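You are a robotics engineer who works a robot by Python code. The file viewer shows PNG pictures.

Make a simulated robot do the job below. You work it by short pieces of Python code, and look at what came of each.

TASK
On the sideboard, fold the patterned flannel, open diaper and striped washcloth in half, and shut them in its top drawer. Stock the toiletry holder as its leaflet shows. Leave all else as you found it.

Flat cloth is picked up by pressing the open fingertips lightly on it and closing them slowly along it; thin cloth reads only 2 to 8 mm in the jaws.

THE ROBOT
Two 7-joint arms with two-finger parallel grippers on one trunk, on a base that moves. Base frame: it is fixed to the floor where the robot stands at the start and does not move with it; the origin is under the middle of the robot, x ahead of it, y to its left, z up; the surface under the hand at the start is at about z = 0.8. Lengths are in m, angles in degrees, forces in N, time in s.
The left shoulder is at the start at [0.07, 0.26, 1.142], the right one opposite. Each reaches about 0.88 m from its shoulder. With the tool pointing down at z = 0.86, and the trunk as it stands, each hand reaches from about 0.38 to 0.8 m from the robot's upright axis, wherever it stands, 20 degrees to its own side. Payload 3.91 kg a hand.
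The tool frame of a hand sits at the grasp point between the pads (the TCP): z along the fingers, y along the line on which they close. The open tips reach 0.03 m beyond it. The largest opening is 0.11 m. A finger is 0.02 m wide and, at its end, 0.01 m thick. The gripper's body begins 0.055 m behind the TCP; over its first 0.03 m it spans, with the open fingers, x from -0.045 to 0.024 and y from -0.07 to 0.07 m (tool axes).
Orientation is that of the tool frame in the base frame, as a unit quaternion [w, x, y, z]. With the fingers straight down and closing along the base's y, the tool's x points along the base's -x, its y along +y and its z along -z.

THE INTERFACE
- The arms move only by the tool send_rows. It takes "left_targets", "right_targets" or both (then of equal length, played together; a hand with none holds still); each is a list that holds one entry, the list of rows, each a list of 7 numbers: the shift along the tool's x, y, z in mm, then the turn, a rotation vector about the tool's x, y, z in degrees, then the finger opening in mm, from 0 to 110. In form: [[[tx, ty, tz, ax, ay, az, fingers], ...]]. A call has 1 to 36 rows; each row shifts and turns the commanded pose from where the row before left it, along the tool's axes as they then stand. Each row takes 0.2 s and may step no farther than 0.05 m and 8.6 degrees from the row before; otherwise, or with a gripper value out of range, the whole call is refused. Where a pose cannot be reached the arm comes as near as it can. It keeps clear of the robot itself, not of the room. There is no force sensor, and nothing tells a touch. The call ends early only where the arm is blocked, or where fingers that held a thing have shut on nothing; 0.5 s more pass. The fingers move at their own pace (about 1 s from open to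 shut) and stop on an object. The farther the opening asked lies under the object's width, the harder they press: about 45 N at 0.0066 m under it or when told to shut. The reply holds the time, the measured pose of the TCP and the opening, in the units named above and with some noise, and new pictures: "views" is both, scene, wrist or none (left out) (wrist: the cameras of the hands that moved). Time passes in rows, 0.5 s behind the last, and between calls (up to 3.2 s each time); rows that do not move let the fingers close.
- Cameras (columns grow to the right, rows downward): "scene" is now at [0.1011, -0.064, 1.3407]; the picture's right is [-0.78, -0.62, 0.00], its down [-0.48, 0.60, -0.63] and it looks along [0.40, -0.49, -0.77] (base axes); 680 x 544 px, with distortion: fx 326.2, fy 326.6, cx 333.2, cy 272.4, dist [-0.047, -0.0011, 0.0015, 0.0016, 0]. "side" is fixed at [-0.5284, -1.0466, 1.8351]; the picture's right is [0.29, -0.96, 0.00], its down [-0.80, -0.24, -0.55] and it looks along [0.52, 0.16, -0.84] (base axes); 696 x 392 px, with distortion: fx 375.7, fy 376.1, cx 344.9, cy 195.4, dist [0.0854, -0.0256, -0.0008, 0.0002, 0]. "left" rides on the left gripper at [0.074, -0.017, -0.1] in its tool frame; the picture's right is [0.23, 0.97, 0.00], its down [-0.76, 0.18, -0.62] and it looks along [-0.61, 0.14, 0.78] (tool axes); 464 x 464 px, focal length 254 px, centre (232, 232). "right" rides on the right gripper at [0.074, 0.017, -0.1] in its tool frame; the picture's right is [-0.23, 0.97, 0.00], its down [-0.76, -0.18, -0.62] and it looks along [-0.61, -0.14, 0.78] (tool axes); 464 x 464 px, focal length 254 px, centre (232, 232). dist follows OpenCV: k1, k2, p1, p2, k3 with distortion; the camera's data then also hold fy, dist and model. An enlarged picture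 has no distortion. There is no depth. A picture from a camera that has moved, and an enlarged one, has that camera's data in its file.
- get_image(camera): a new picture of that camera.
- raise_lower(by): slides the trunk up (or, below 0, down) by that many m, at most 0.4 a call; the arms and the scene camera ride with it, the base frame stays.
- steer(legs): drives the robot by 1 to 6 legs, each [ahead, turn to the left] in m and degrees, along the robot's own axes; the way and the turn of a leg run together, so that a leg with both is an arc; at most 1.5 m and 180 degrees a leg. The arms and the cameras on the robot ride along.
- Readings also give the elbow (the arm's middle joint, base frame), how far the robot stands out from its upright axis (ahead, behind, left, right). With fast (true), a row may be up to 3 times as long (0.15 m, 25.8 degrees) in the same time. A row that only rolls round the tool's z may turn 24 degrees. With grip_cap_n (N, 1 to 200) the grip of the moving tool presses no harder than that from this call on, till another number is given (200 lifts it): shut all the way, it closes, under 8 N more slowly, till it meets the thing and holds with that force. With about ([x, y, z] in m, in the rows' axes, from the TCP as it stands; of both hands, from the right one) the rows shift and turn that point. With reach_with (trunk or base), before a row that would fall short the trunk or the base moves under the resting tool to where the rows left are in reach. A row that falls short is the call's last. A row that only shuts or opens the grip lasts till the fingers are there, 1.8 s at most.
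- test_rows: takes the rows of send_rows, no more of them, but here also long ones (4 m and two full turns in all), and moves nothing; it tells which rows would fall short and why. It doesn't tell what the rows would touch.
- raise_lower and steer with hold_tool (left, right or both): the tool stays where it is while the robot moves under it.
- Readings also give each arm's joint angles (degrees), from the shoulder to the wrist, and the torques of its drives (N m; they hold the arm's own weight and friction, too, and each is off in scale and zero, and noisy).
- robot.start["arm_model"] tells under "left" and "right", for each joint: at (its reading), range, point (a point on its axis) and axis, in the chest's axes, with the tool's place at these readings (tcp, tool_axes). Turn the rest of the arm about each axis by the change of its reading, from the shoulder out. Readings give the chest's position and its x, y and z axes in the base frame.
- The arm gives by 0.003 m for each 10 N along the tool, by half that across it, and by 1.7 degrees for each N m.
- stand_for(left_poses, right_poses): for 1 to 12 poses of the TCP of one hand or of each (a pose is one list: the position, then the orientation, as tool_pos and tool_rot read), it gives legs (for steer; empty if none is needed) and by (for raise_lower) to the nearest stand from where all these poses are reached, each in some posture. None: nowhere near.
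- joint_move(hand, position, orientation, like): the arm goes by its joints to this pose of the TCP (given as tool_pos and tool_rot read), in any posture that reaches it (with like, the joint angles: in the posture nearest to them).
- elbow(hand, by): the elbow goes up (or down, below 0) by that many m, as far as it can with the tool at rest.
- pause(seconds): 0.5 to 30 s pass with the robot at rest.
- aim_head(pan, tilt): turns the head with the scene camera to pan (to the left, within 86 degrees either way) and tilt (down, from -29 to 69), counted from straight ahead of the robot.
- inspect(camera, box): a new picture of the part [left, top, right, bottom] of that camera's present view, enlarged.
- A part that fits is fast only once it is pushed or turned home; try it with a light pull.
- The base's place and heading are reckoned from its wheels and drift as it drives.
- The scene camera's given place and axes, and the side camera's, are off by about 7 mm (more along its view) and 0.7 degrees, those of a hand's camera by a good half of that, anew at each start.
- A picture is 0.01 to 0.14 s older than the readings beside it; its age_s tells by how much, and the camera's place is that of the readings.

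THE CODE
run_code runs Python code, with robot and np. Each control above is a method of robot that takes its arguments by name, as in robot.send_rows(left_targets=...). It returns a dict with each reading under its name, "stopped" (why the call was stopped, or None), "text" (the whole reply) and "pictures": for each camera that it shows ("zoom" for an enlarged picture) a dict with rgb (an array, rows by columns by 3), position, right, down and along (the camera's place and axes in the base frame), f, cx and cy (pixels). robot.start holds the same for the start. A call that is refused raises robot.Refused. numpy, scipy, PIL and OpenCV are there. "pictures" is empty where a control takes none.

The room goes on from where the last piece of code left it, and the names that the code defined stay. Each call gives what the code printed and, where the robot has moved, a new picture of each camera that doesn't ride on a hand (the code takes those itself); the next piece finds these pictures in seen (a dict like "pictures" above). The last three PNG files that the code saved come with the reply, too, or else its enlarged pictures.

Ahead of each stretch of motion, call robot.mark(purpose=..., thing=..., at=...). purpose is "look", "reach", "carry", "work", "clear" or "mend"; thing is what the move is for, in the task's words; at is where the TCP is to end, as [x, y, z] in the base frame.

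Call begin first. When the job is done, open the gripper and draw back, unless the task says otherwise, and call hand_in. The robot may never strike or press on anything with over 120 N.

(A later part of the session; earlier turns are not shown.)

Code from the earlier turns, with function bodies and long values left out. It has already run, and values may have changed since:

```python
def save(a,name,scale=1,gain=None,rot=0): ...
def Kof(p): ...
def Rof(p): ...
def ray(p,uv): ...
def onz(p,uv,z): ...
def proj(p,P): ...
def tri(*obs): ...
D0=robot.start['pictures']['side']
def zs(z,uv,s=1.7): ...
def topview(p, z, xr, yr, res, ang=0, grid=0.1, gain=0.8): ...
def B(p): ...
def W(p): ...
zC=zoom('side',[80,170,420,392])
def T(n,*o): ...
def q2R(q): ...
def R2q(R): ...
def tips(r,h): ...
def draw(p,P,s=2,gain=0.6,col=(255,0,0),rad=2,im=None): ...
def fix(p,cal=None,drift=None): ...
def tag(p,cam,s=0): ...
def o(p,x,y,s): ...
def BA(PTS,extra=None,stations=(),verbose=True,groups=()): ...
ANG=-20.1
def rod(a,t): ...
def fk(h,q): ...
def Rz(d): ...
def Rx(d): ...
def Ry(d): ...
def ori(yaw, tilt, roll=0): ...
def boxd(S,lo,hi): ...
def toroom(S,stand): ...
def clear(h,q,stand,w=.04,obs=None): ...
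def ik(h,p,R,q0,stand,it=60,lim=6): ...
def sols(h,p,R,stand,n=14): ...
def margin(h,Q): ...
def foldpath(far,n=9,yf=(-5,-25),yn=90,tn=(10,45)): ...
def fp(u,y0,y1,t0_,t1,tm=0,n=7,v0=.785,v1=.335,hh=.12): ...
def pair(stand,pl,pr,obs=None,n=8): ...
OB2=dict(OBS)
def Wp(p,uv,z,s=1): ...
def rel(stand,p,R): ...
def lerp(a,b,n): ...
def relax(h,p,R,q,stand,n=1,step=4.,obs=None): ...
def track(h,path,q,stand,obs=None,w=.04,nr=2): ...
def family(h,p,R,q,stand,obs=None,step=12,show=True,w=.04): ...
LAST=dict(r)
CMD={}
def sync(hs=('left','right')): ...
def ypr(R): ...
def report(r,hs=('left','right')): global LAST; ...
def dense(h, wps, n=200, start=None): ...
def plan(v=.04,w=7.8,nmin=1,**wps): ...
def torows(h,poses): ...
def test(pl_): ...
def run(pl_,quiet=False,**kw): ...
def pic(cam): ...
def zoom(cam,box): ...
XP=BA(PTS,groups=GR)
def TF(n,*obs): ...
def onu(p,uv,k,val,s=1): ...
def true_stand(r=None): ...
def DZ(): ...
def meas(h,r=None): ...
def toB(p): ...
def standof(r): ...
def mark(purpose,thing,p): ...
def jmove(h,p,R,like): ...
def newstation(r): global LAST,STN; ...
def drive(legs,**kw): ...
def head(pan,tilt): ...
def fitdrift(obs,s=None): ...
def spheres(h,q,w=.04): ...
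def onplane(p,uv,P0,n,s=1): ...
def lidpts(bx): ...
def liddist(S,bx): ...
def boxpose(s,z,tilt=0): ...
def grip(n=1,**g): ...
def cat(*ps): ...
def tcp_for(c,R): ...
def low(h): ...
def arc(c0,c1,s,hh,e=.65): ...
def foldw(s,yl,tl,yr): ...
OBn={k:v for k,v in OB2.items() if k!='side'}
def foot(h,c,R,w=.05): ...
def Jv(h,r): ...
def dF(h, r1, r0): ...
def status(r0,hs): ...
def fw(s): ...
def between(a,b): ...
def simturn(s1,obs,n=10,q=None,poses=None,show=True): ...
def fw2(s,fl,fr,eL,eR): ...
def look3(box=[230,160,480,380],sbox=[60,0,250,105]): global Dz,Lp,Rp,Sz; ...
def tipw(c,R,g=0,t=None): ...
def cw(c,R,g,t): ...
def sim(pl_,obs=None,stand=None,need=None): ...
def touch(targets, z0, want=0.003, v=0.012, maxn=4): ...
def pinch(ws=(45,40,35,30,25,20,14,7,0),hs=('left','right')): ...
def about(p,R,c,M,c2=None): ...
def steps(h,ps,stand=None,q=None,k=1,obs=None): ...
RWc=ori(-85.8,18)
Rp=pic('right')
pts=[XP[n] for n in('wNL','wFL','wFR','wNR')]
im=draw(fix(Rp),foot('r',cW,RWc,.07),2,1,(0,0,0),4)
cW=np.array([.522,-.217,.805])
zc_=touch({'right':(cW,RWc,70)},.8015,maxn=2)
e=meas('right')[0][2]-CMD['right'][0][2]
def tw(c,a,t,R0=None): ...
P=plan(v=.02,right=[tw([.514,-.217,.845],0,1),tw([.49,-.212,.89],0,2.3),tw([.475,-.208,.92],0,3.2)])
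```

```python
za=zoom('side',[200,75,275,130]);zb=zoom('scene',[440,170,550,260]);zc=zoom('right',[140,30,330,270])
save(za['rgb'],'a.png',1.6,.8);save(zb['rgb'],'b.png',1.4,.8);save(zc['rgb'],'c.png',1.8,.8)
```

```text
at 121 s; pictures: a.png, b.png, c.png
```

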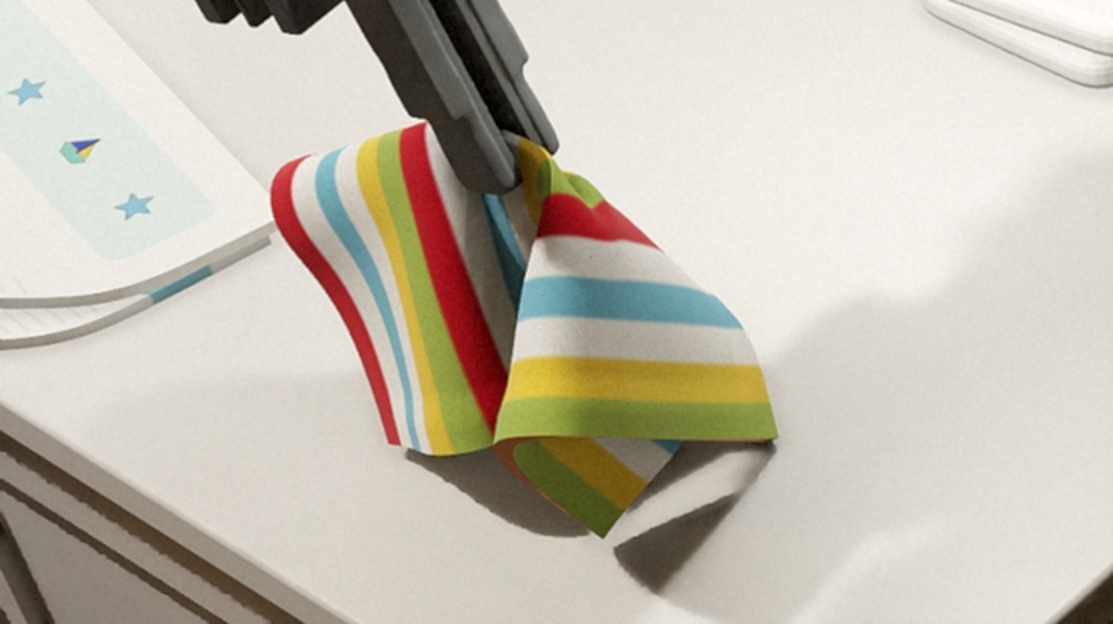

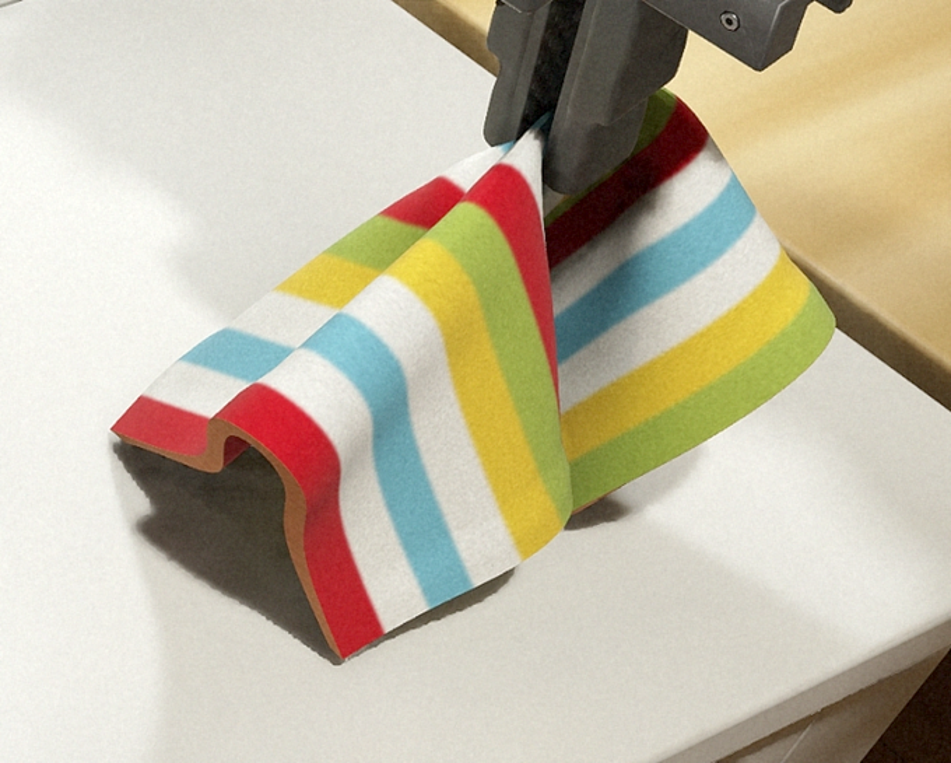

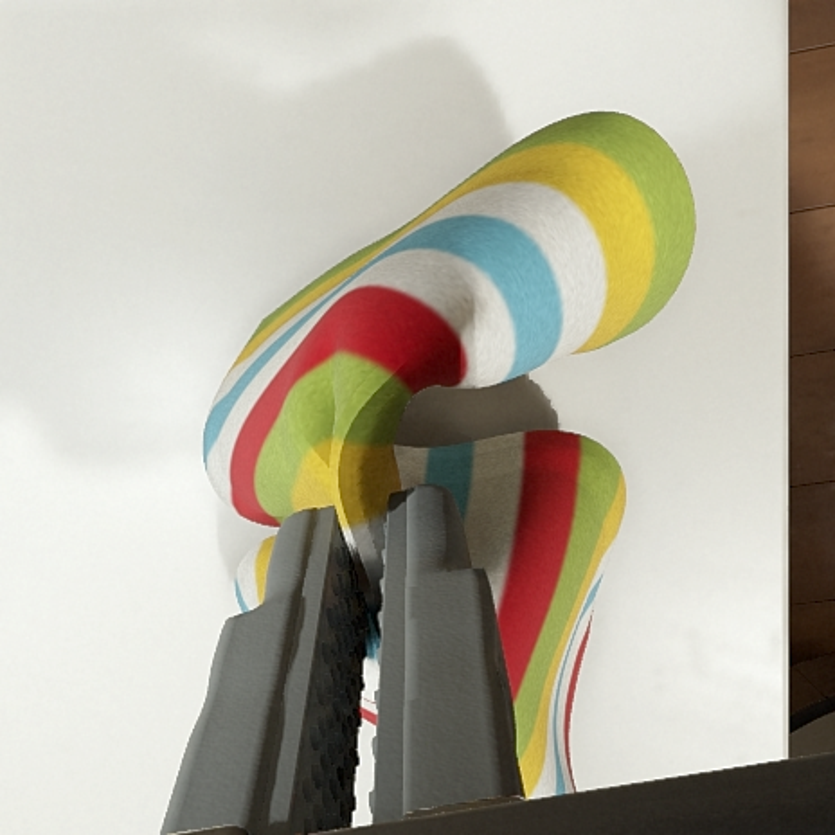

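```python
mark('mend','striped washcloth',tcp_for([.50,-.185,.812],RWc))
P=plan(v=.01,right=[tw([.485,-.192,.89],0,1),tw([.497,-.18,.86],0,2)]);sim(P,need=.015)
run(P)
def look_w():
    global za,zb,zc
    za=zoom('side',[195,70,295,140]);zb=zoom('scene',[410,170,560,290]);zc=pic('right')
    save(za['rgb'],'a.png',1.4,.8);save(zb['rgb'],'b.png',1.3,.8);save(zc['rgb'],'c.png',1.6,.8)
look_w()
```

```text
sim right 8 (array([ 108.,   33., -127.,   80.,  -73.,    3.,   23.]), (0.051, 'shelf'), 7)
  between arms 0.268
t 123.2 stopped None stand [  0.037   0.4   -17.741   1.141]
  right [ 0.4967 -0.1799  0.8895] [-86.5  18.1  -0.5] err [-0.3  0.2 -0.5] 0.3 grip 0.0067 
     q [ 107.1   32.7 -125.9   79.5  -73.8    2.2   22.9] elb [ 0.26 -0.15  1.22] shelf 0.049 
     tq [24.72, -2.06, 6.3, -2.07, -0.18, -0.38, 0.01]
at 123 s; pictures: scene, side, a.png, b.png, c.png
```

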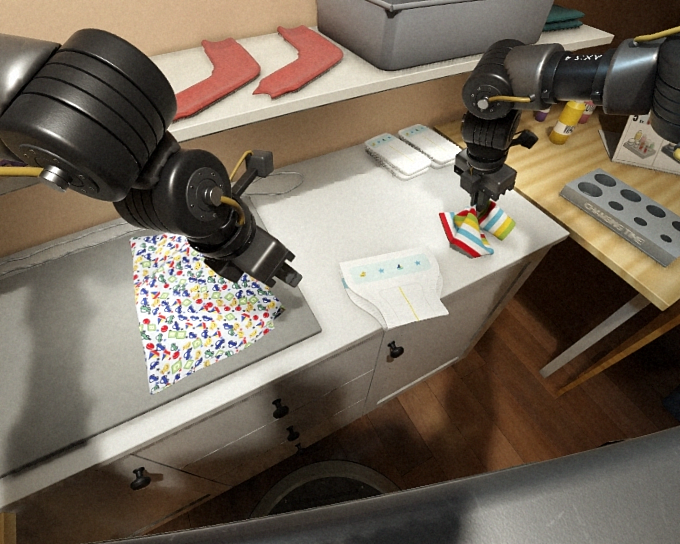

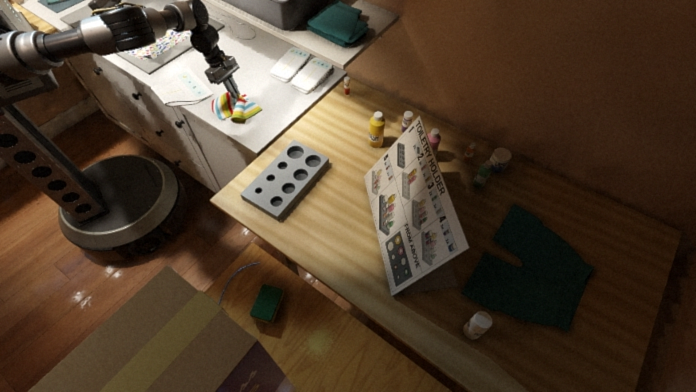

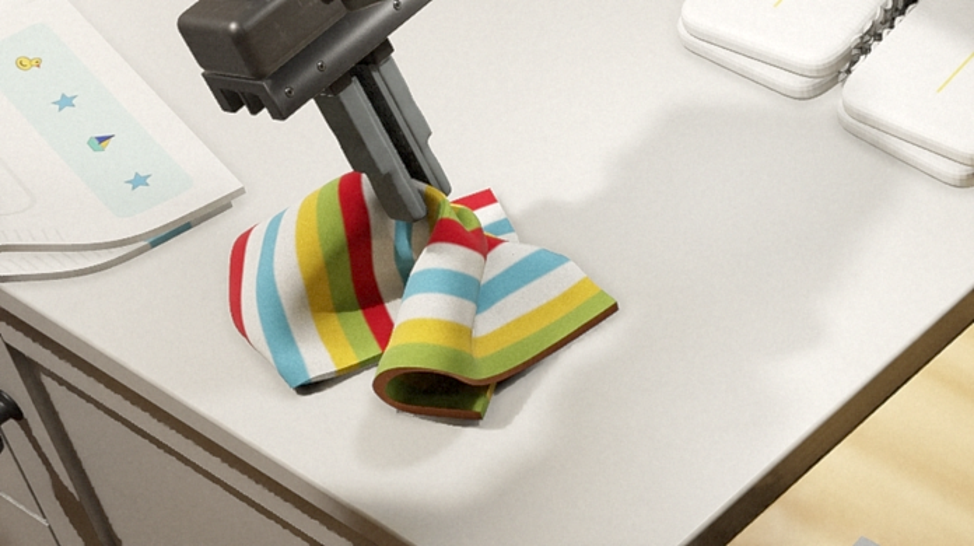

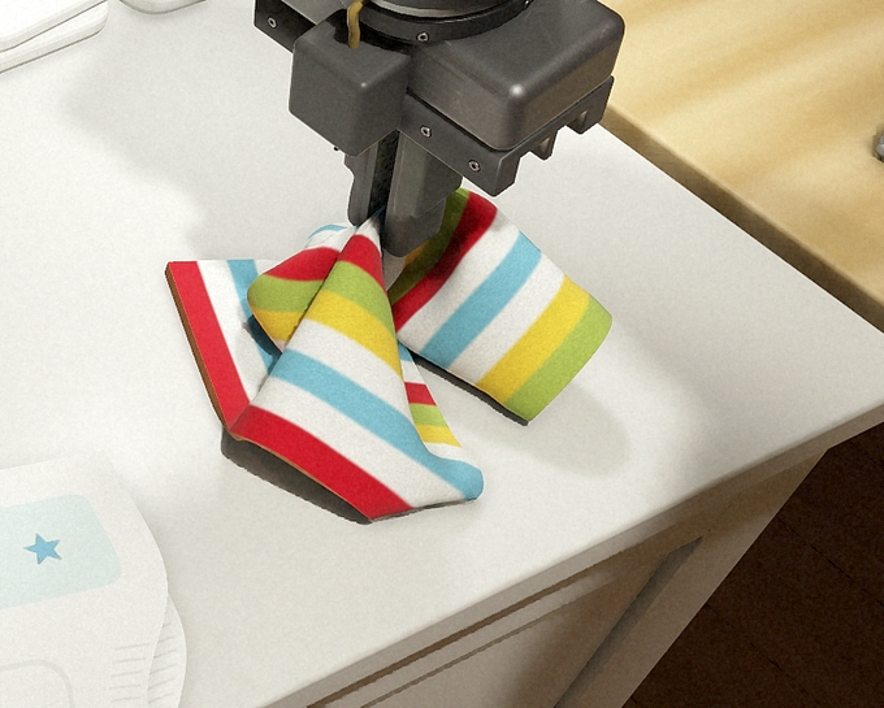

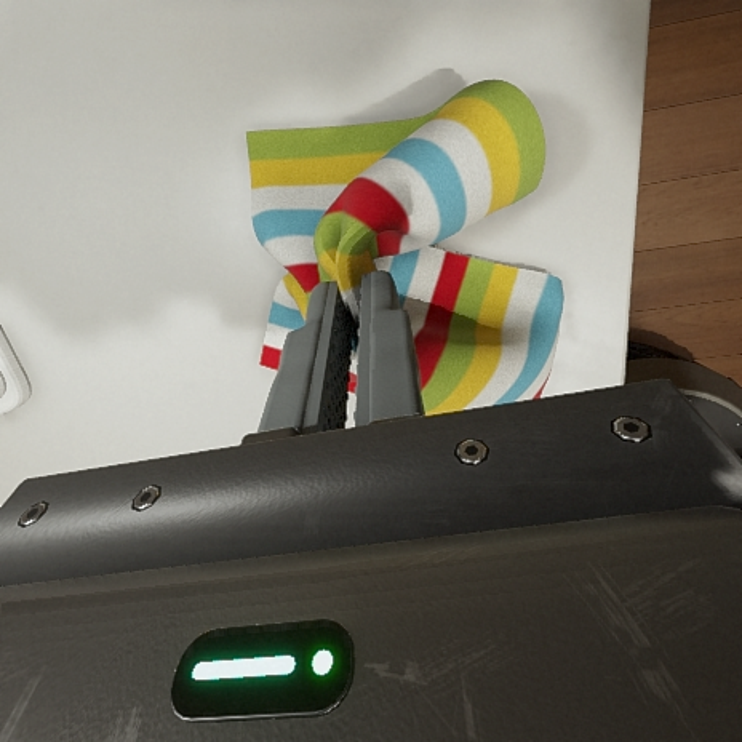

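```python
P=plan(v=.014,right=[tw([.47,-.185,.845],0,1),tw([.44,-.188,.835],0,2)]);sim(P,need=.015)
run(P,quiet=True);run(grip(right=30),quiet=True)
P=plan(v=.03,right=[(CMD['right'][0]+[-.005,0,.04],RWc,40,1),(np.array([.40,-.19,.96]),ori(-50,18),46,3.5)]);sim(P,need=.015);run(P)
look_w()
```

```text
sim right 6 (array([ 107.,   41., -127.,   93.,  -73.,   -4.,   27.]), (0.055, 'shelf'), 11)
  between arms 0.27
sim right 7 (array([ 124.,   54., -127.,  109.,  -74.,   -2.,   -7.]), (0.105, 'shelf'), 8)
  between arms 0.284
t 127.6 stopped None stand [  0.037   0.4   -17.741   1.142]
  right [ 0.3999 -0.1898  0.9597] [-49.3  18.2   0.5] err [-0.1  0.2 -0.3] 0.3 grip 0.0458 
     q [ 123.8   54.6 -126.4  109.2  -73.7   -2.8   -7.5] elb [ 0.12 -0.22  1.26] shelf 0.164 
     tq [17.65, -7.31, 7.59, -2.23, 0.06, -0.3, 0.11]
at 128 s; pictures: scene, side, a.png, b.png, c.png
```

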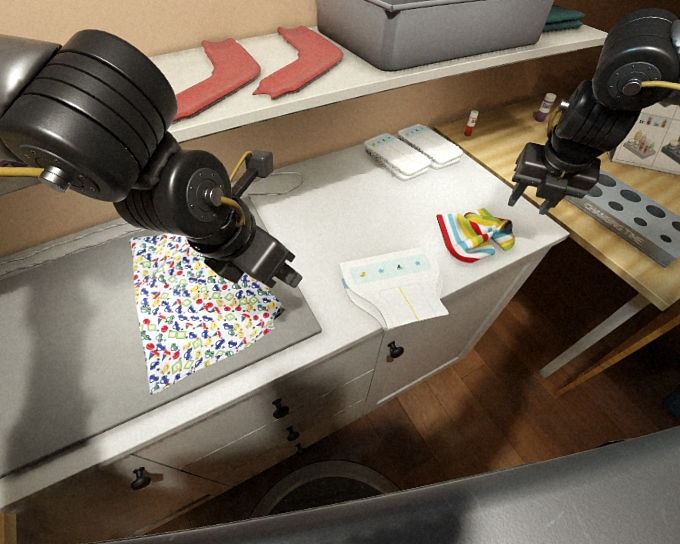

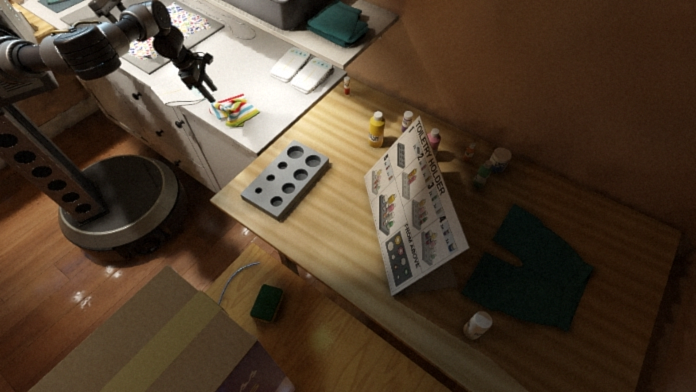

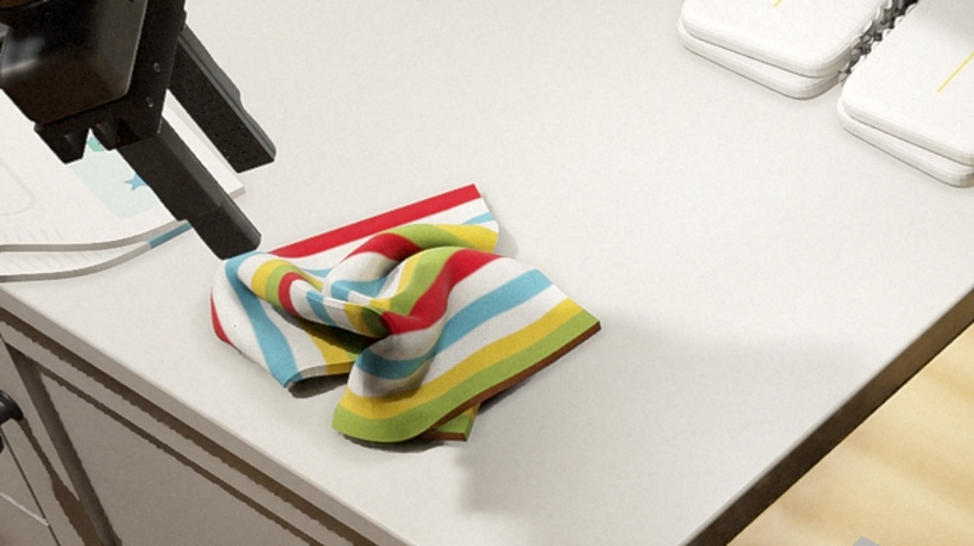

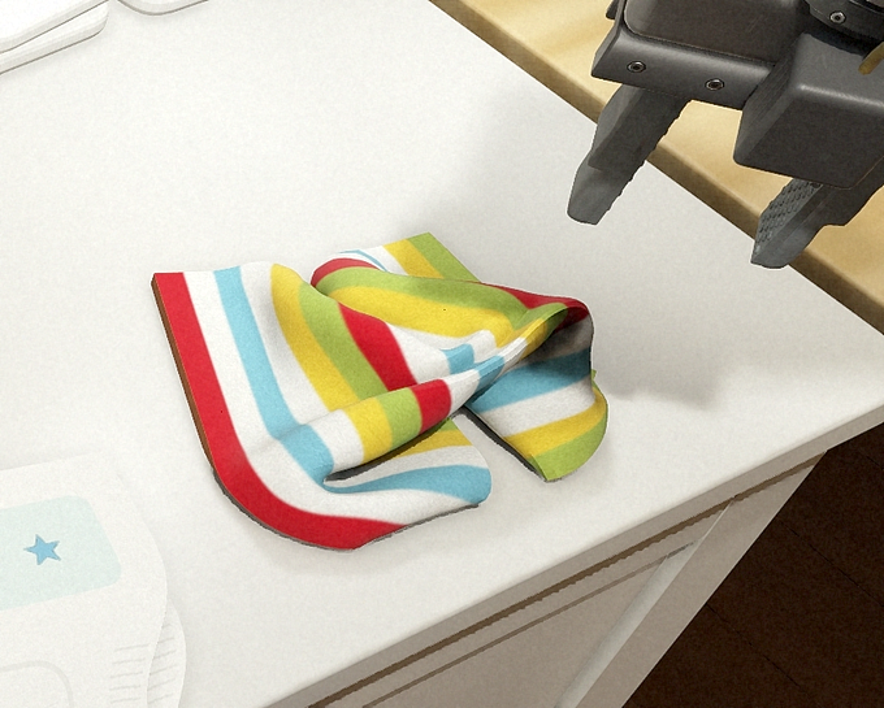

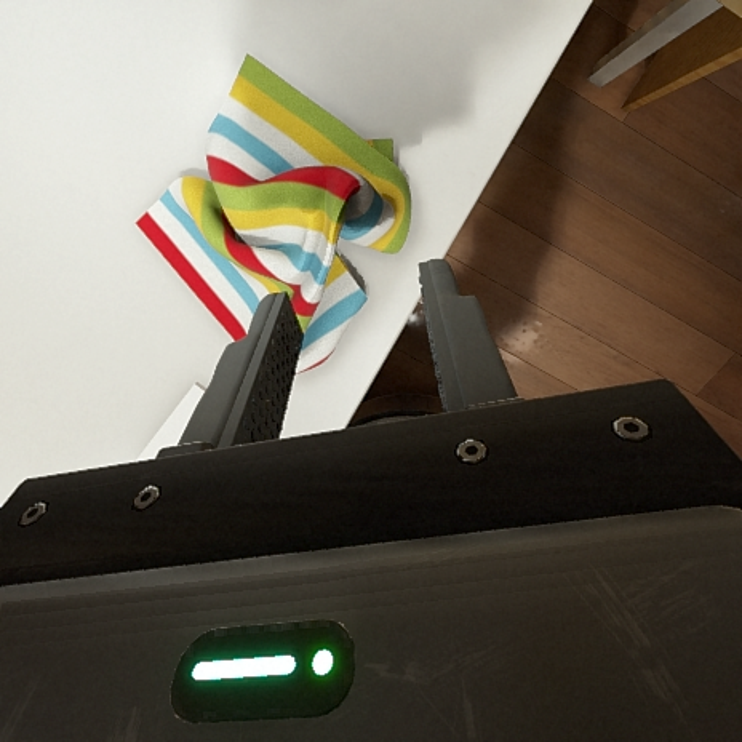

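```python
FLw=TF('FL',o(za,474,184,1.4),o(zb,154,273,1.3),o(zc,136,221,1.6));FRw=TF('FR',o(za,599,319,1.4),o(zb,429,233,1.3),o(zc,248,54,1.6))
save(np.hstack([topview(fix(zc),.805,(.36,.62),(-.32,-.06),.0004,ANG,grid=.05,gain=.9),topview(fix(za),.805,(.36,.62),(-.32,-.06),.0004,ANG,grid=.05,gain=.9)]),'a.png')
```

```text
FL [ 0.5621 -0.1429  0.8034] [0.0004, 0.0005, 0.0008]
FR [ 0.528  -0.2626  0.8044] [0.0008, 0.0003, 0.001]
at 128 s; pictures: a.png
```

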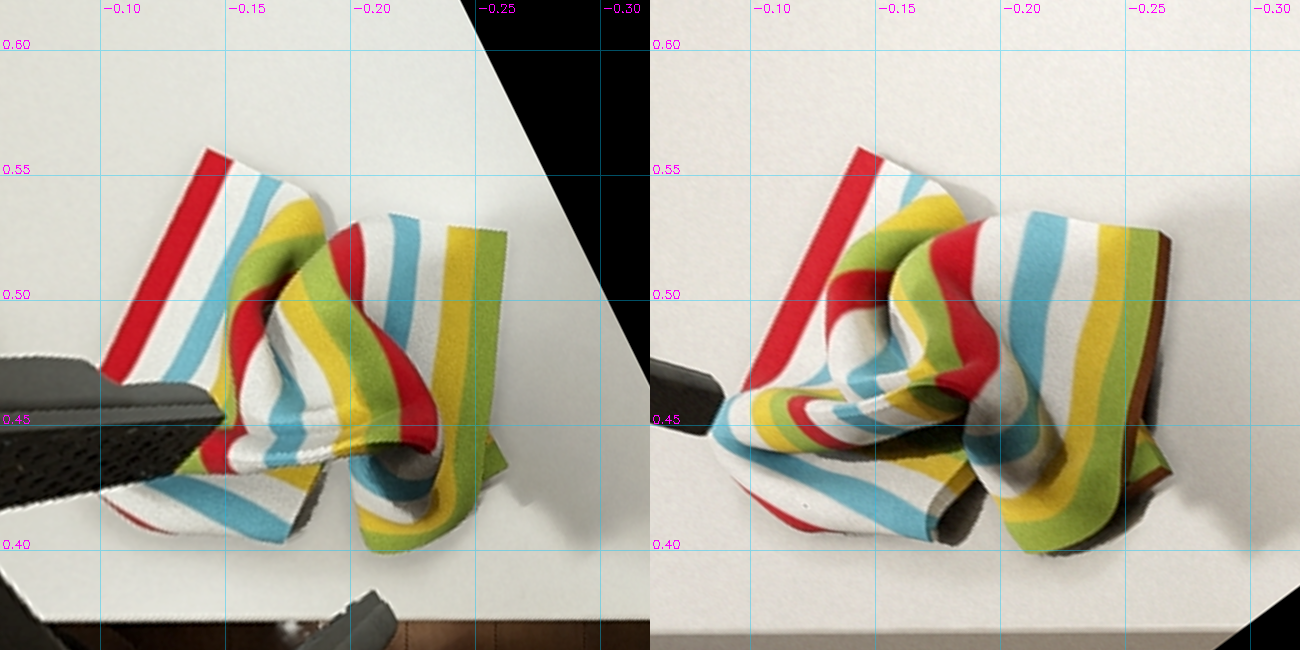

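```python
OB2.update({'tab':([.138,-1.65,.74],[.93,-.405,.795]),'holder':([.2,-.62,.79],[.52,-.44,.84]),'leaflet':([.22,-1.17,.79],[.72,-.72,1.12]),'bottles':([.62,-1.15,.79],[.86,-.66,.96]),'box':([-.7,-1.0,.78],[-.08,-.58,1.15]),'heap':([.62,.35,1.1],[.94,.8,1.19])})
OBn={k:v for k,v in OB2.items() if k!='side'};OBn['sidelow']=([.372,-.39,0],[.93,1.12,.78])
def legs_path(s0,legs,n=8):
    s=np.array(s0,float);out=[s.copy()]
    for a,t in legs:
        for k in range(n):
            h=np.radians(s[2]+t/n/2);s[0]+=a/n*np.cos(h);s[1]+=a/n*np.sin(h);s[2]+=t/n;out.append(s.copy())
    return out
def simdrive(legs,q=None,s0=None,obs=None,thr=.09):
    path=legs_path(s0 or standof(LAST),legs);W_={}
    for h in('left','right'):
        qq=np.array(LAST[h+'_joint angles']) if q is None or h not in q else q[h]
        for s in path:
            d,_=clear(h,qq,s,.06,obs or OB2)
            for k,v in d.items():
                if k not in('chest','head') and v<W_.get((h,k),9):W_[(h,k)]=v
    print('end',path[-1].round(3),{k:round(float(v),3) for k,v in W_.items() if v<thr});return list(path[-1])
sd=standof(LAST);SF=[.03,.05,-10,1.141]
gL=np.array([.527,-.138,.804]);RgL=ori(-102,57);gR=np.array([.500,-.250,.804]);RgR=ori(90,45)
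rdR=rel(sd,[.38,-.20,.97],ori(90,35))
P=plan(right=[(*rdR,40)]);T_=sim(P);qR=T_['right'][0][-1]
legs=[[-.16,0],[0,-65],[.28,0],[.175,73]];SF=simdrive(legs,{'right':qR})
aL=rel(SF,*[x for x in (lambda p,R:(Rz(-sd[2])@(p-[sd[0],sd[1],0]),Rz(-sd[2])@R))(*CMD['left'])]);aR=rel(SF,[.38,-.20,.97],ori(90,35))
old=dict(CMD);CMD['left'],CMD['right']=aL,aR
def hold(u,z,half,t,vc=-.195):return cw([u,vc+half,z],ori(-90,50),0,t),cw([u,vc-half,z],ori(90,50),0,t)
H=[hold(.48,.86,.07,7),hold(.46,.94,.095,9),hold(.46,1.01,.098,11),hold(.38,.90,.098,14),hold(.46,.815,.098,17)]
Q=plan(v=.03,left=[(np.array([.47,.0,.93]),ori(-90,50),44,2.5),cw(gL+[0,0,.035],RgL,44,4.5),cw(gL,RgL,44,5)]+[x[0] for x in H],right=[cw(gR+[0,0,.035],RgR,40,4.5),cw(gR,RgR,40,5)]+[x[1] for x in H])
CMD.update(old)
steps('left',Q['left'],SF,k=3);steps('right',Q['right'],SF,qR,k=3)
```

```text
sim right 17 (array([ 117.,   58., -116.,  138.,  -42.,   13.,  -96.]), (0.145, 'chest'), 6)
  between arms 0.155
end [ 0.033  0.053 -9.741  1.142] {('left', 'shelf'): 0.039, ('left', 'planter'): 0.066, ('left', 'heap'): 0.054, ('right', 'box'): 0.018}
0 [ 0.453 -0.001  0.985] [111.  16. -96. 131. -64.  -9. -27.] 0.0 shelf 0.053 elb [0.5  0.31 1.27]
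3 [ 0.461 -0.     0.952] [ 95.  30. -94. 131. -48. -17. -64.] 0.0001 shelf 0.022 elb [0.51 0.4  1.17]
6 [ 0.488 -0.028  0.912] [ 82.  32. -92. 118. -35.  -7. -97.] 0.0 shelf 0.03 elb [0.5  0.42 1.09]
9 [ 0.523 -0.102  0.883] [  78.   21.  -93.   99.  -31.    3. -107.] 0.0 shelf 0.012 elb [0.52 0.34 1.07]
12 [ 0.518 -0.118  0.839] [  74.   18.  -95.   95.  -28.    0. -110.] 0.0 shelf 0.038 elb [0.51 0.33 1.04]
15 [ 0.471 -0.102  0.909] [ 82.  20. -92. 114. -38. -16. -88.] 0.0 shelf 0.013 elb [0.52 0.33 1.09]
18 [ 0.46  -0.083  0.992] [ 92.  22. -87. 121. -44. -12. -75.] 0.0 shelf 0.011 elb [0.52 0.35 1.16]
21 [ 0.43  -0.081  1.004] [ 94.  21. -86. 127. -46. -15. -68.] 0.0 shelf 0.01 elb [0.52 0.34 1.17]
24 [ 0.381 -0.081  0.933] [ 85.  17. -92. 132. -44. -30. -71.] 0.0 shelf 0.009 elb [0.52 0.32 1.11]
27 [ 0.422 -0.081  0.862] [ 74.  21. -93. 121. -36. -26. -92.] 0.0 shelf 0.04 elb [0.51 0.35 1.04]
29 [ 0.46  -0.081  0.841] [ 72.  23. -93. 113. -34. -20. -99.] 0.0 shelf 0.049 elb [0.5  0.36 1.03]
0 [ 0.387 -0.214  0.97 ] [ 117.   57. -116.  135.  -42.   15.  -98.] 0.0 leaflet 0.128 elb [ 0.21 -0.55  1.23]
3 [ 0.449 -0.241  0.953] [ 112.   55. -118.  118.  -40.   25. -112.] 0.0 shelf 0.105 elb [ 0.23 -0.54  1.22]
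6 [ 0.488 -0.258  0.915] [ 106.   51. -120.  106.  -36.   32. -123.] 0.0 shelf 0.066 elb [ 0.26 -0.53  1.2 ]
9 [ 0.498 -0.263  0.884] [ 101.   49. -121.  100.  -33.   35. -128.] 0.0 shelf 0.068 elb [ 0.27 -0.53  1.18]
12 [ 0.496 -0.267  0.842] [  95.   49. -122.   96.  -29.   36. -133.] 0.0002 sidelow 0.07 elb [ 0.28 -0.52  1.15]
15 [ 0.472 -0.289  0.909] [ 103.   56. -121.  101.  -33.   42. -131.] 0.0 shelf 0.084 elb [ 0.24 -0.55  1.18]
18 [ 0.46  -0.307  0.992] [ 114.   60. -120.  104.  -41.   48. -128.] 0.0 shelf 0.078 elb [ 0.2  -0.56  1.21]
21 [ 0.43  -0.309  1.004] [ 117.   64. -120.  110.  -43.   47. -127.] 0.0 shelf 0.1 elb [ 0.17 -0.57  1.21]
24 [ 0.381 -0.309  0.933] [ 111.   70. -124.  117.  -40.   39. -132.] 0.0 leaflet 0.093 elb [ 0.14 -0.58  1.18]
27 [ 0.422 -0.309  0.862] [ 100.   62. -126.  106.  -31.   38. -137.] 0.0 holder 0.053 elb [ 0.2  -0.57  1.16]
29 [ 0.46  -0.309  0.841] [  96.   56. -126.   97.  -28.   41. -138.] 0.0 holder 0.038 elb [ 0.24 -0.55  1.15]
at 128 s; pictures: none, as the robot has not moved
```

```python
RgR=ori(90,38)
rdR=rel(sd,[.40,-.22,.96],ori(90,30))
P=plan(right=[(*rdR,40)]);T_=sim(P);qR=T_['right'][0][-1]
legs=[[-.16,0],[0,-65],[.26,0],[.14,76]];SF=simdrive(legs,{'right':qR})
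aL=rel(SF,*[x for x in (lambda p,R:(Rz(-sd[2])@(p-[sd[0],sd[1],0]),Rz(-sd[2])@R))(*CMD['left'])]);aR=rel(SF,[.40,-.22,.96],ori(90,30))
old=dict(CMD);CMD['left'],CMD['right']=aL,aR
def hold(u,z,half,t,vc=-.195):return cw([u,vc+half,z],ori(-90,55),0,t),cw([u,vc-half,z],RgR,0,t)
H=[hold(.48,.86,.07,7),hold(.46,.94,.095,9),hold(.46,1.01,.098,11),hold(.38,.90,.098,14),hold(.46,.815,.098,17)]
Q=plan(v=.03,left=[(np.array([.45,-.02,.92]),ori(-90,52),44,2.5),cw(gL+[-.005,0,.035],RgL,44,4.5),cw(gL,RgL,44,5)]+[x[0] for x in H],right=[cw(gR+[0,0,.035],RgR,40,4.5),cw(gR,RgR,40,5)]+[x[1] for x in H])
CMD.update(old)
steps('left',Q['left'],SF,k=3);steps('right',Q['right'],SF,qR,k=3)
```

```text
sim right 17 (array([ 118.,   56., -118.,  133.,  -47.,   15.,  -99.]), (0.162, 'shelf'), 11)
  between arms 0.16
end [ 0.01   0.099 -6.741  1.142] {('left', 'shelf'): 0.039, ('left', 'planter'): 0.085, ('left', 'heap'): 0.054, ('right', 'box'): 0.044}
0 [0.432 0.061 0.983] [111.  15. -96. 130. -63. -10. -27.] 0.0 shelf 0.083 elb [0.47 0.38 1.27]
3 [0.44  0.015 0.945] [ 94.  21. -94. 125. -47. -19. -63.] 0.0001 shelf 0.05 elb [0.48 0.41 1.16]
6 [ 0.463 -0.046  0.908] [ 82.  19. -94. 109. -33.  -8. -96.] 0.0 shelf 0.051 elb [0.48 0.4  1.09]
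9 [ 0.516 -0.112  0.878] [  79.    8.  -95.   83.  -29.    9. -109.] 0.0001 shelf 0.026 elb [0.48 0.33 1.07]
12 [ 0.508 -0.115  0.848] [  75.    8.  -96.   84.  -27.    3. -109.] 0.0001 shelf 0.058 elb [0.48 0.33 1.04]
15 [ 0.467 -0.093  0.923] [ 81.  13. -91. 104. -33. -12. -93.] 0.0 shelf 0.049 elb [0.49 0.36 1.08]
18 [ 0.46 -0.08  1.01] [ 91.  15. -86. 110. -40.  -9. -81.] 0.0 shelf 0.044 elb [0.49 0.37 1.15]
21 [ 0.415 -0.079  0.985] [ 88.  13. -87. 117. -39. -17. -79.] 0.0 shelf 0.044 elb [0.49 0.36 1.13]
24 [ 0.383 -0.079  0.906] [ 78.  13. -93. 119. -34. -27. -88.] 0.0 shelf 0.058 elb [0.48 0.36 1.06]
27 [ 0.446 -0.079  0.846] [  72.   15.  -95.  104.  -27.  -16. -103.] 0.0 sidelow 0.068 elb [0.47 0.37 1.02]
28 [ 0.46  -0.079  0.839] [  71.   15.  -95.  101.  -27.  -14. -104.] 0.0 sidelow 0.062 elb [0.47 0.37 1.02]
0 [ 0.393 -0.175  0.96 ] [ 118.   56. -118.  130.  -47.   17. -102.] 0.0 shelf 0.149 elb [ 0.23 -0.49  1.24]
3 [ 0.449 -0.22   0.947] [ 115.   56. -121.  114.  -46.   26. -118.] 0.0 shelf 0.1 elb [ 0.23 -0.49  1.23]
6 [ 0.486 -0.249  0.917] [ 110.   53. -123.  101.  -44.   33. -128.] 0.0 shelf 0.063 elb [ 0.25 -0.48  1.21]
9 [ 0.499 -0.259  0.881] [ 105.   51. -125.   95.  -40.   36. -134.] 0.0 shelf 0.061 elb [ 0.27 -0.47  1.19]
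12 [ 0.492 -0.265  0.853] [ 101.   52. -126.   93.  -38.   36. -137.] 0.0 shelf 0.08 elb [ 0.27 -0.48  1.17]
15 [ 0.468 -0.289  0.927] [ 113.   58. -126.   99.  -47.   40. -137.] 0.0 shelf 0.076 elb [ 0.22 -0.5   1.21]
18 [ 0.46  -0.302  1.014] [ 125.   59. -125.   99.  -56.   47. -136.] 0.0 shelf 0.064 elb [ 0.2  -0.5   1.25]
21 [ 0.415 -0.303  0.99 ] [ 125.   66. -126.  108.  -56.   42. -135.] 0.0 shelf 0.114 elb [ 0.16 -0.52  1.23]
24 [ 0.383 -0.303  0.91 ] [ 117.   70. -130.  113.  -50.   34. -138.] 0.0 holder 0.114 elb [ 0.15 -0.53  1.19]
27 [ 0.446 -0.303  0.85 ] [ 105.   59. -130.   98.  -39.   35. -141.] 0.0 holder 0.066 elb [ 0.22 -0.5   1.18]
28 [ 0.46  -0.303  0.843] [ 103.   57. -130.   95.  -38.   37. -142.] 0.0 holder 0.062 elb [ 0.24 -0.5   1.17]
at 128 s; pictures: none, as the robot has not moved
```

```python
mark('mend','striped washcloth',tcp_for(gR,RgR))
run(P);simdrive(legs)
S10=drive(legs[:3]);save(S10['rgb'],'a.png',2,.6)
```

```text
t 131.5 stopped None stand [  0.037   0.4   -17.741   1.141]
  right [0.3504 0.0685 0.9597] [72.5 30.2 -0. ] err [-0.8  0.2 -0.3] 0.3 grip 0.0397 
     q [ 117.5   55.8 -116.9  133.4  -47.    15.   -99.2] elb [ 0.12 -0.22  1.24] chest 0.169 
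     tq [15.23, -4.57, 7.36, -1.22, 1.1, 0.08, 0.02]
end [ 0.01   0.099 -6.741  1.141] {('left', 'shelf'): 0.039, ('left', 'planter'): 0.085, ('left', 'heap'): 0.055, ('right', 'box'): 0.042}
t 137.9 stopped None stand [ -0.086   0.189 -83.241   1.141]
  left [-0.0179 -0.2277  0.99  ] [-133.    25.     0.2] err [0. 0. 0.] 0.0 grip 0.0498 
     q [112.9  14.1 -96.3 130.1 -65.4  -6.7 -22.2] elb [ 0.27 -0.19  1.28] chest 0.113 
     tq [18.78, 1.17, 7.41, -2.96, 0.25, -0.56, 0.0]
  right [-0.2562 -0.2343  0.9599] [ 7.  30.3 -0.1] err [0. 0. 0.] 0.0 grip 0.0397 
     q [ 117.4   55.9 -116.8  133.3  -46.9   15.1  -99.2] elb [-0.62 -0.16  1.24] chest 0.17 
     tq [15.65, -4.27, 7.19, -0.88, 1.0, -0.01, 0.04]
at 138 s; pictures: scene, side, a.png
```

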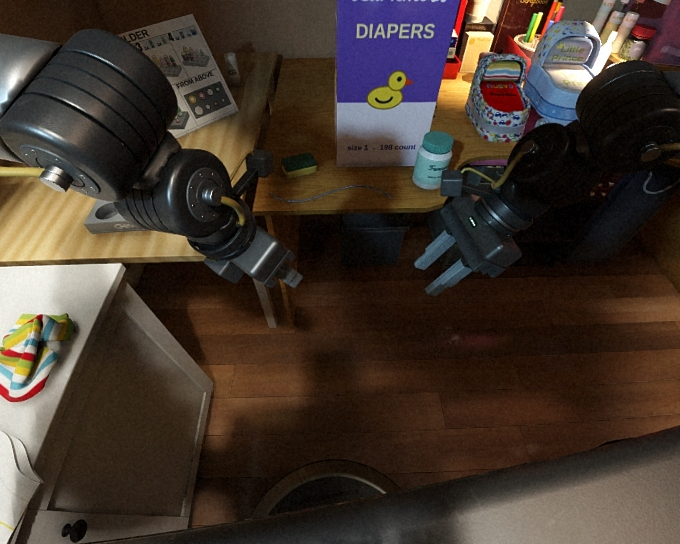

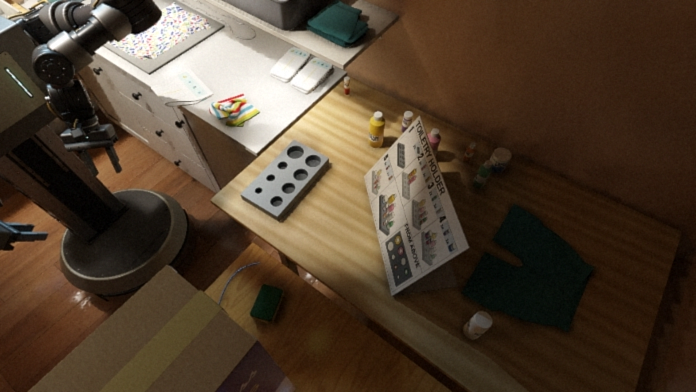

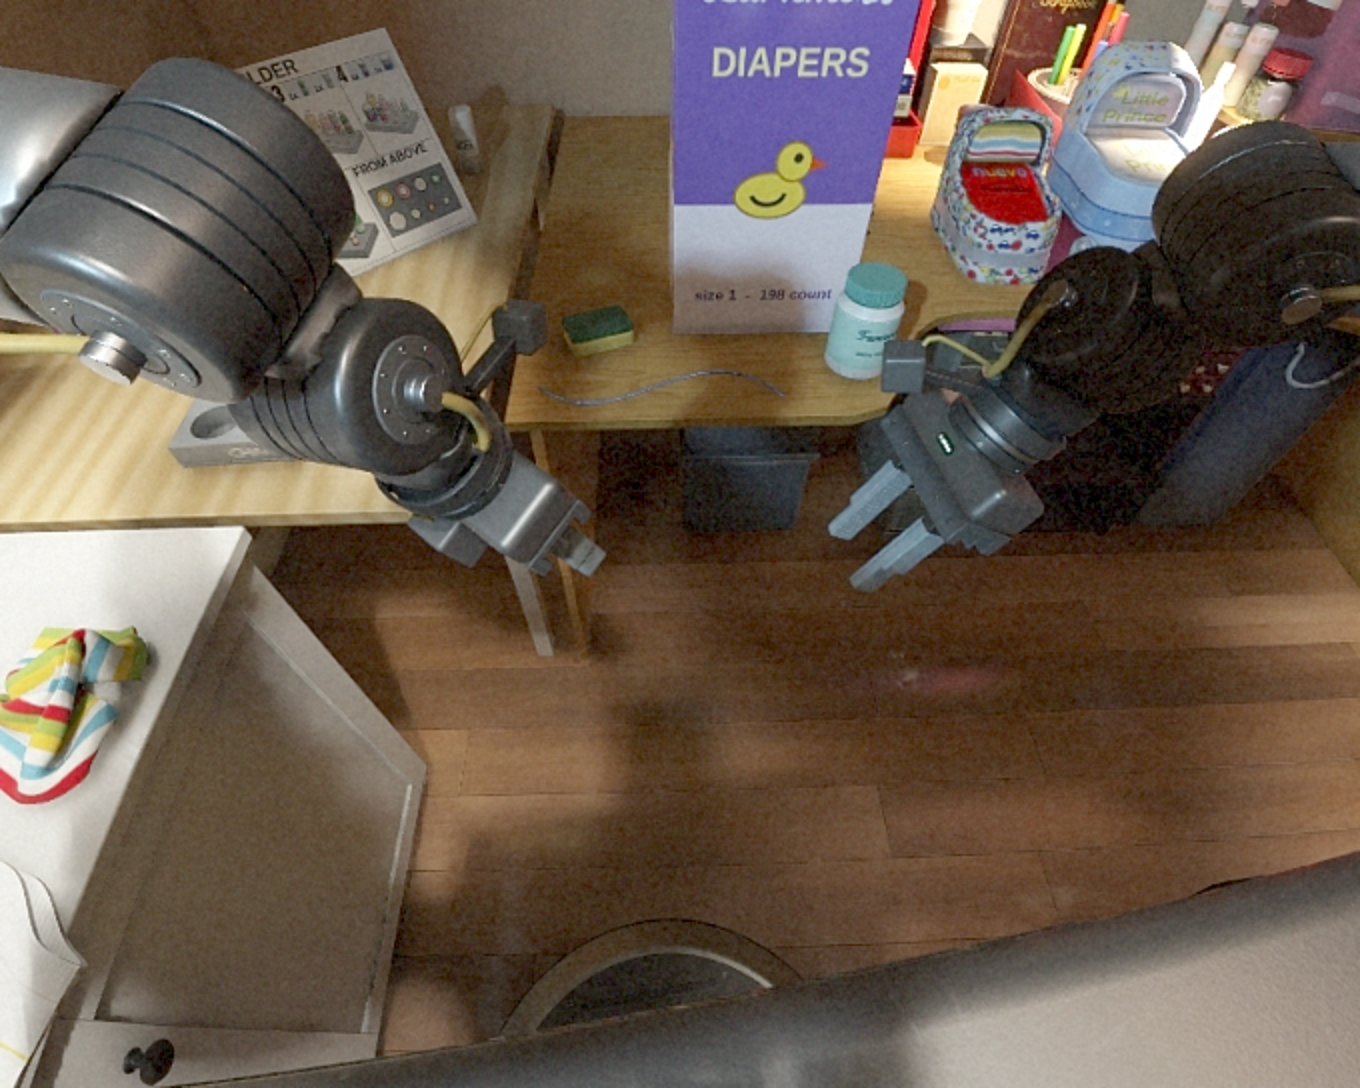

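```python
fitdrift([('kR',o(S10,157,1062,2)),('sbNR',o(S10,245,527,2)),(B([.142,-.4077,.794]),o(S10,245,527,2))][:2]+[(B(FRw),o(S10,43,629,2))])
print('desk edge',Wp(S10,(508,424),.78,2),Wp(S10,(860,419),.78,2),'carton',Wp(S10,(674,333),.78,2),Wp(S10,(830,331),.78,2),'jar',Wp(S10,(856,362),.78,2),'legs',Wp(S10,(545,655),0,2),Wp(S10,(586,660),0,2),'bin',Wp(S10,(683,529),0,2),'sb floor corner',Wp(S10,(424,765),0.05,2))
print('carton top',onu(zC,(340,285),1,Wp(S10,(674,333),.78,2)[1],1.7),onu(zC,(604,509),0,Wp(S10,(674,333),.78,2)[0],1.7))
TF('leaflet BR',o(S10,478,223,2),o(zC,1011,378,1.7));TF('leaflet TR',o(S10,386,28,2),(D0,np.array([468.,246])))
TF('powder top',o(S10,460,109,2),(D0,np.array([483.,320.5])))
OB2['box']=OBn['box']=([-.35,-1.1,.78],[-.06,-.76,1.32]);OB2['jar']=OBn['jar']=([-.36,-.75,.78],[-.26,-.65,.9])
simdrive([legs[3]])
```

```text
drift [ 0.0218 -0.0023] 1.3875602583526554 res [-0.   0.  -0.6  0.3  0.6 -0.1] stand [ -0.079   0.191 -82.312   1.141]
desk edge [ 0.1068 -0.5655  0.78  ] [-0.3391 -0.5628  0.78  ] carton [-0.109  -0.7532  0.78  ] [-0.3357 -0.7533  0.78  ] jar [-0.3585 -0.6798  0.78  ] legs [ 0.1838 -0.6574  0.    ] [ 0.0889 -0.6424  0.    ] bin [-0.1481 -1.0195  0.    ] sb floor corner [ 0.3964 -0.3897  0.05  ]
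carton top [-0.1083 -0.7532  1.2088] [-0.109  -0.9779  1.239 ]
leaflet BR [ 0.2226 -1.0637  0.7991] [0.0028, 0.0028]
leaflet TR [ 0.3274 -1.1664  1.0643] [0.0036, 0.0036]
powder top [ 0.2661 -1.282   0.9075] [0.0009, 0.0009]
end [ 0.014  0.1   -6.312  1.141] {('left', 'shelf'): 0.066, ('left', 'planter'): 0.082}
at 138 s; pictures: none, as the robot has not moved
```

```python
OB2['tab2']=OBn['tab2']=([-.8,-1.8,.7],[.115,-.56,.785]);OB2['box']=OBn['box']=([-.35,-1.0,.78],[-.10,-.745,1.23]);OB2['jar']=OBn['jar']=([-.41,-.73,.78],[-.31,-.63,.92])
zlf=zoom('scene',[115,10,250,140]);save(zlf['rgb'],'b.png',1.6,.55)
S11=drive([legs[3]]);save(S11['rgb'],'a.png',2,.8)
```

```text
t 141.7 stopped None stand [ 0.015  0.1   -3.612  1.141]
  left [0.4372 0.0925 0.9899] [-52.9  25.    0.5] err [0. 0. 0.] 0.0 grip 0.0498 
     q [112.9  14.  -96.3 130.  -65.5  -6.7 -22.2] elb [0.44 0.38 1.28] shelf 0.103 
     tq [18.52, 1.13, 7.16, -2.79, 0.18, -0.52, 0.01]
  right [ 0.4015 -0.1431  0.9595] [87.  30.3  0.2] err [0. 0. 0.] 0.0 grip 0.0397 
     q [ 117.3   56.  -116.7  133.3  -47.    15.1  -99.2] elb [ 0.23 -0.49  1.24] shelf 0.138 
     tq [16.08, -4.97, 7.46, -0.91, 1.12, -0.07, 0.05]
at 142 s; pictures: scene, side, b.png, a.png
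```

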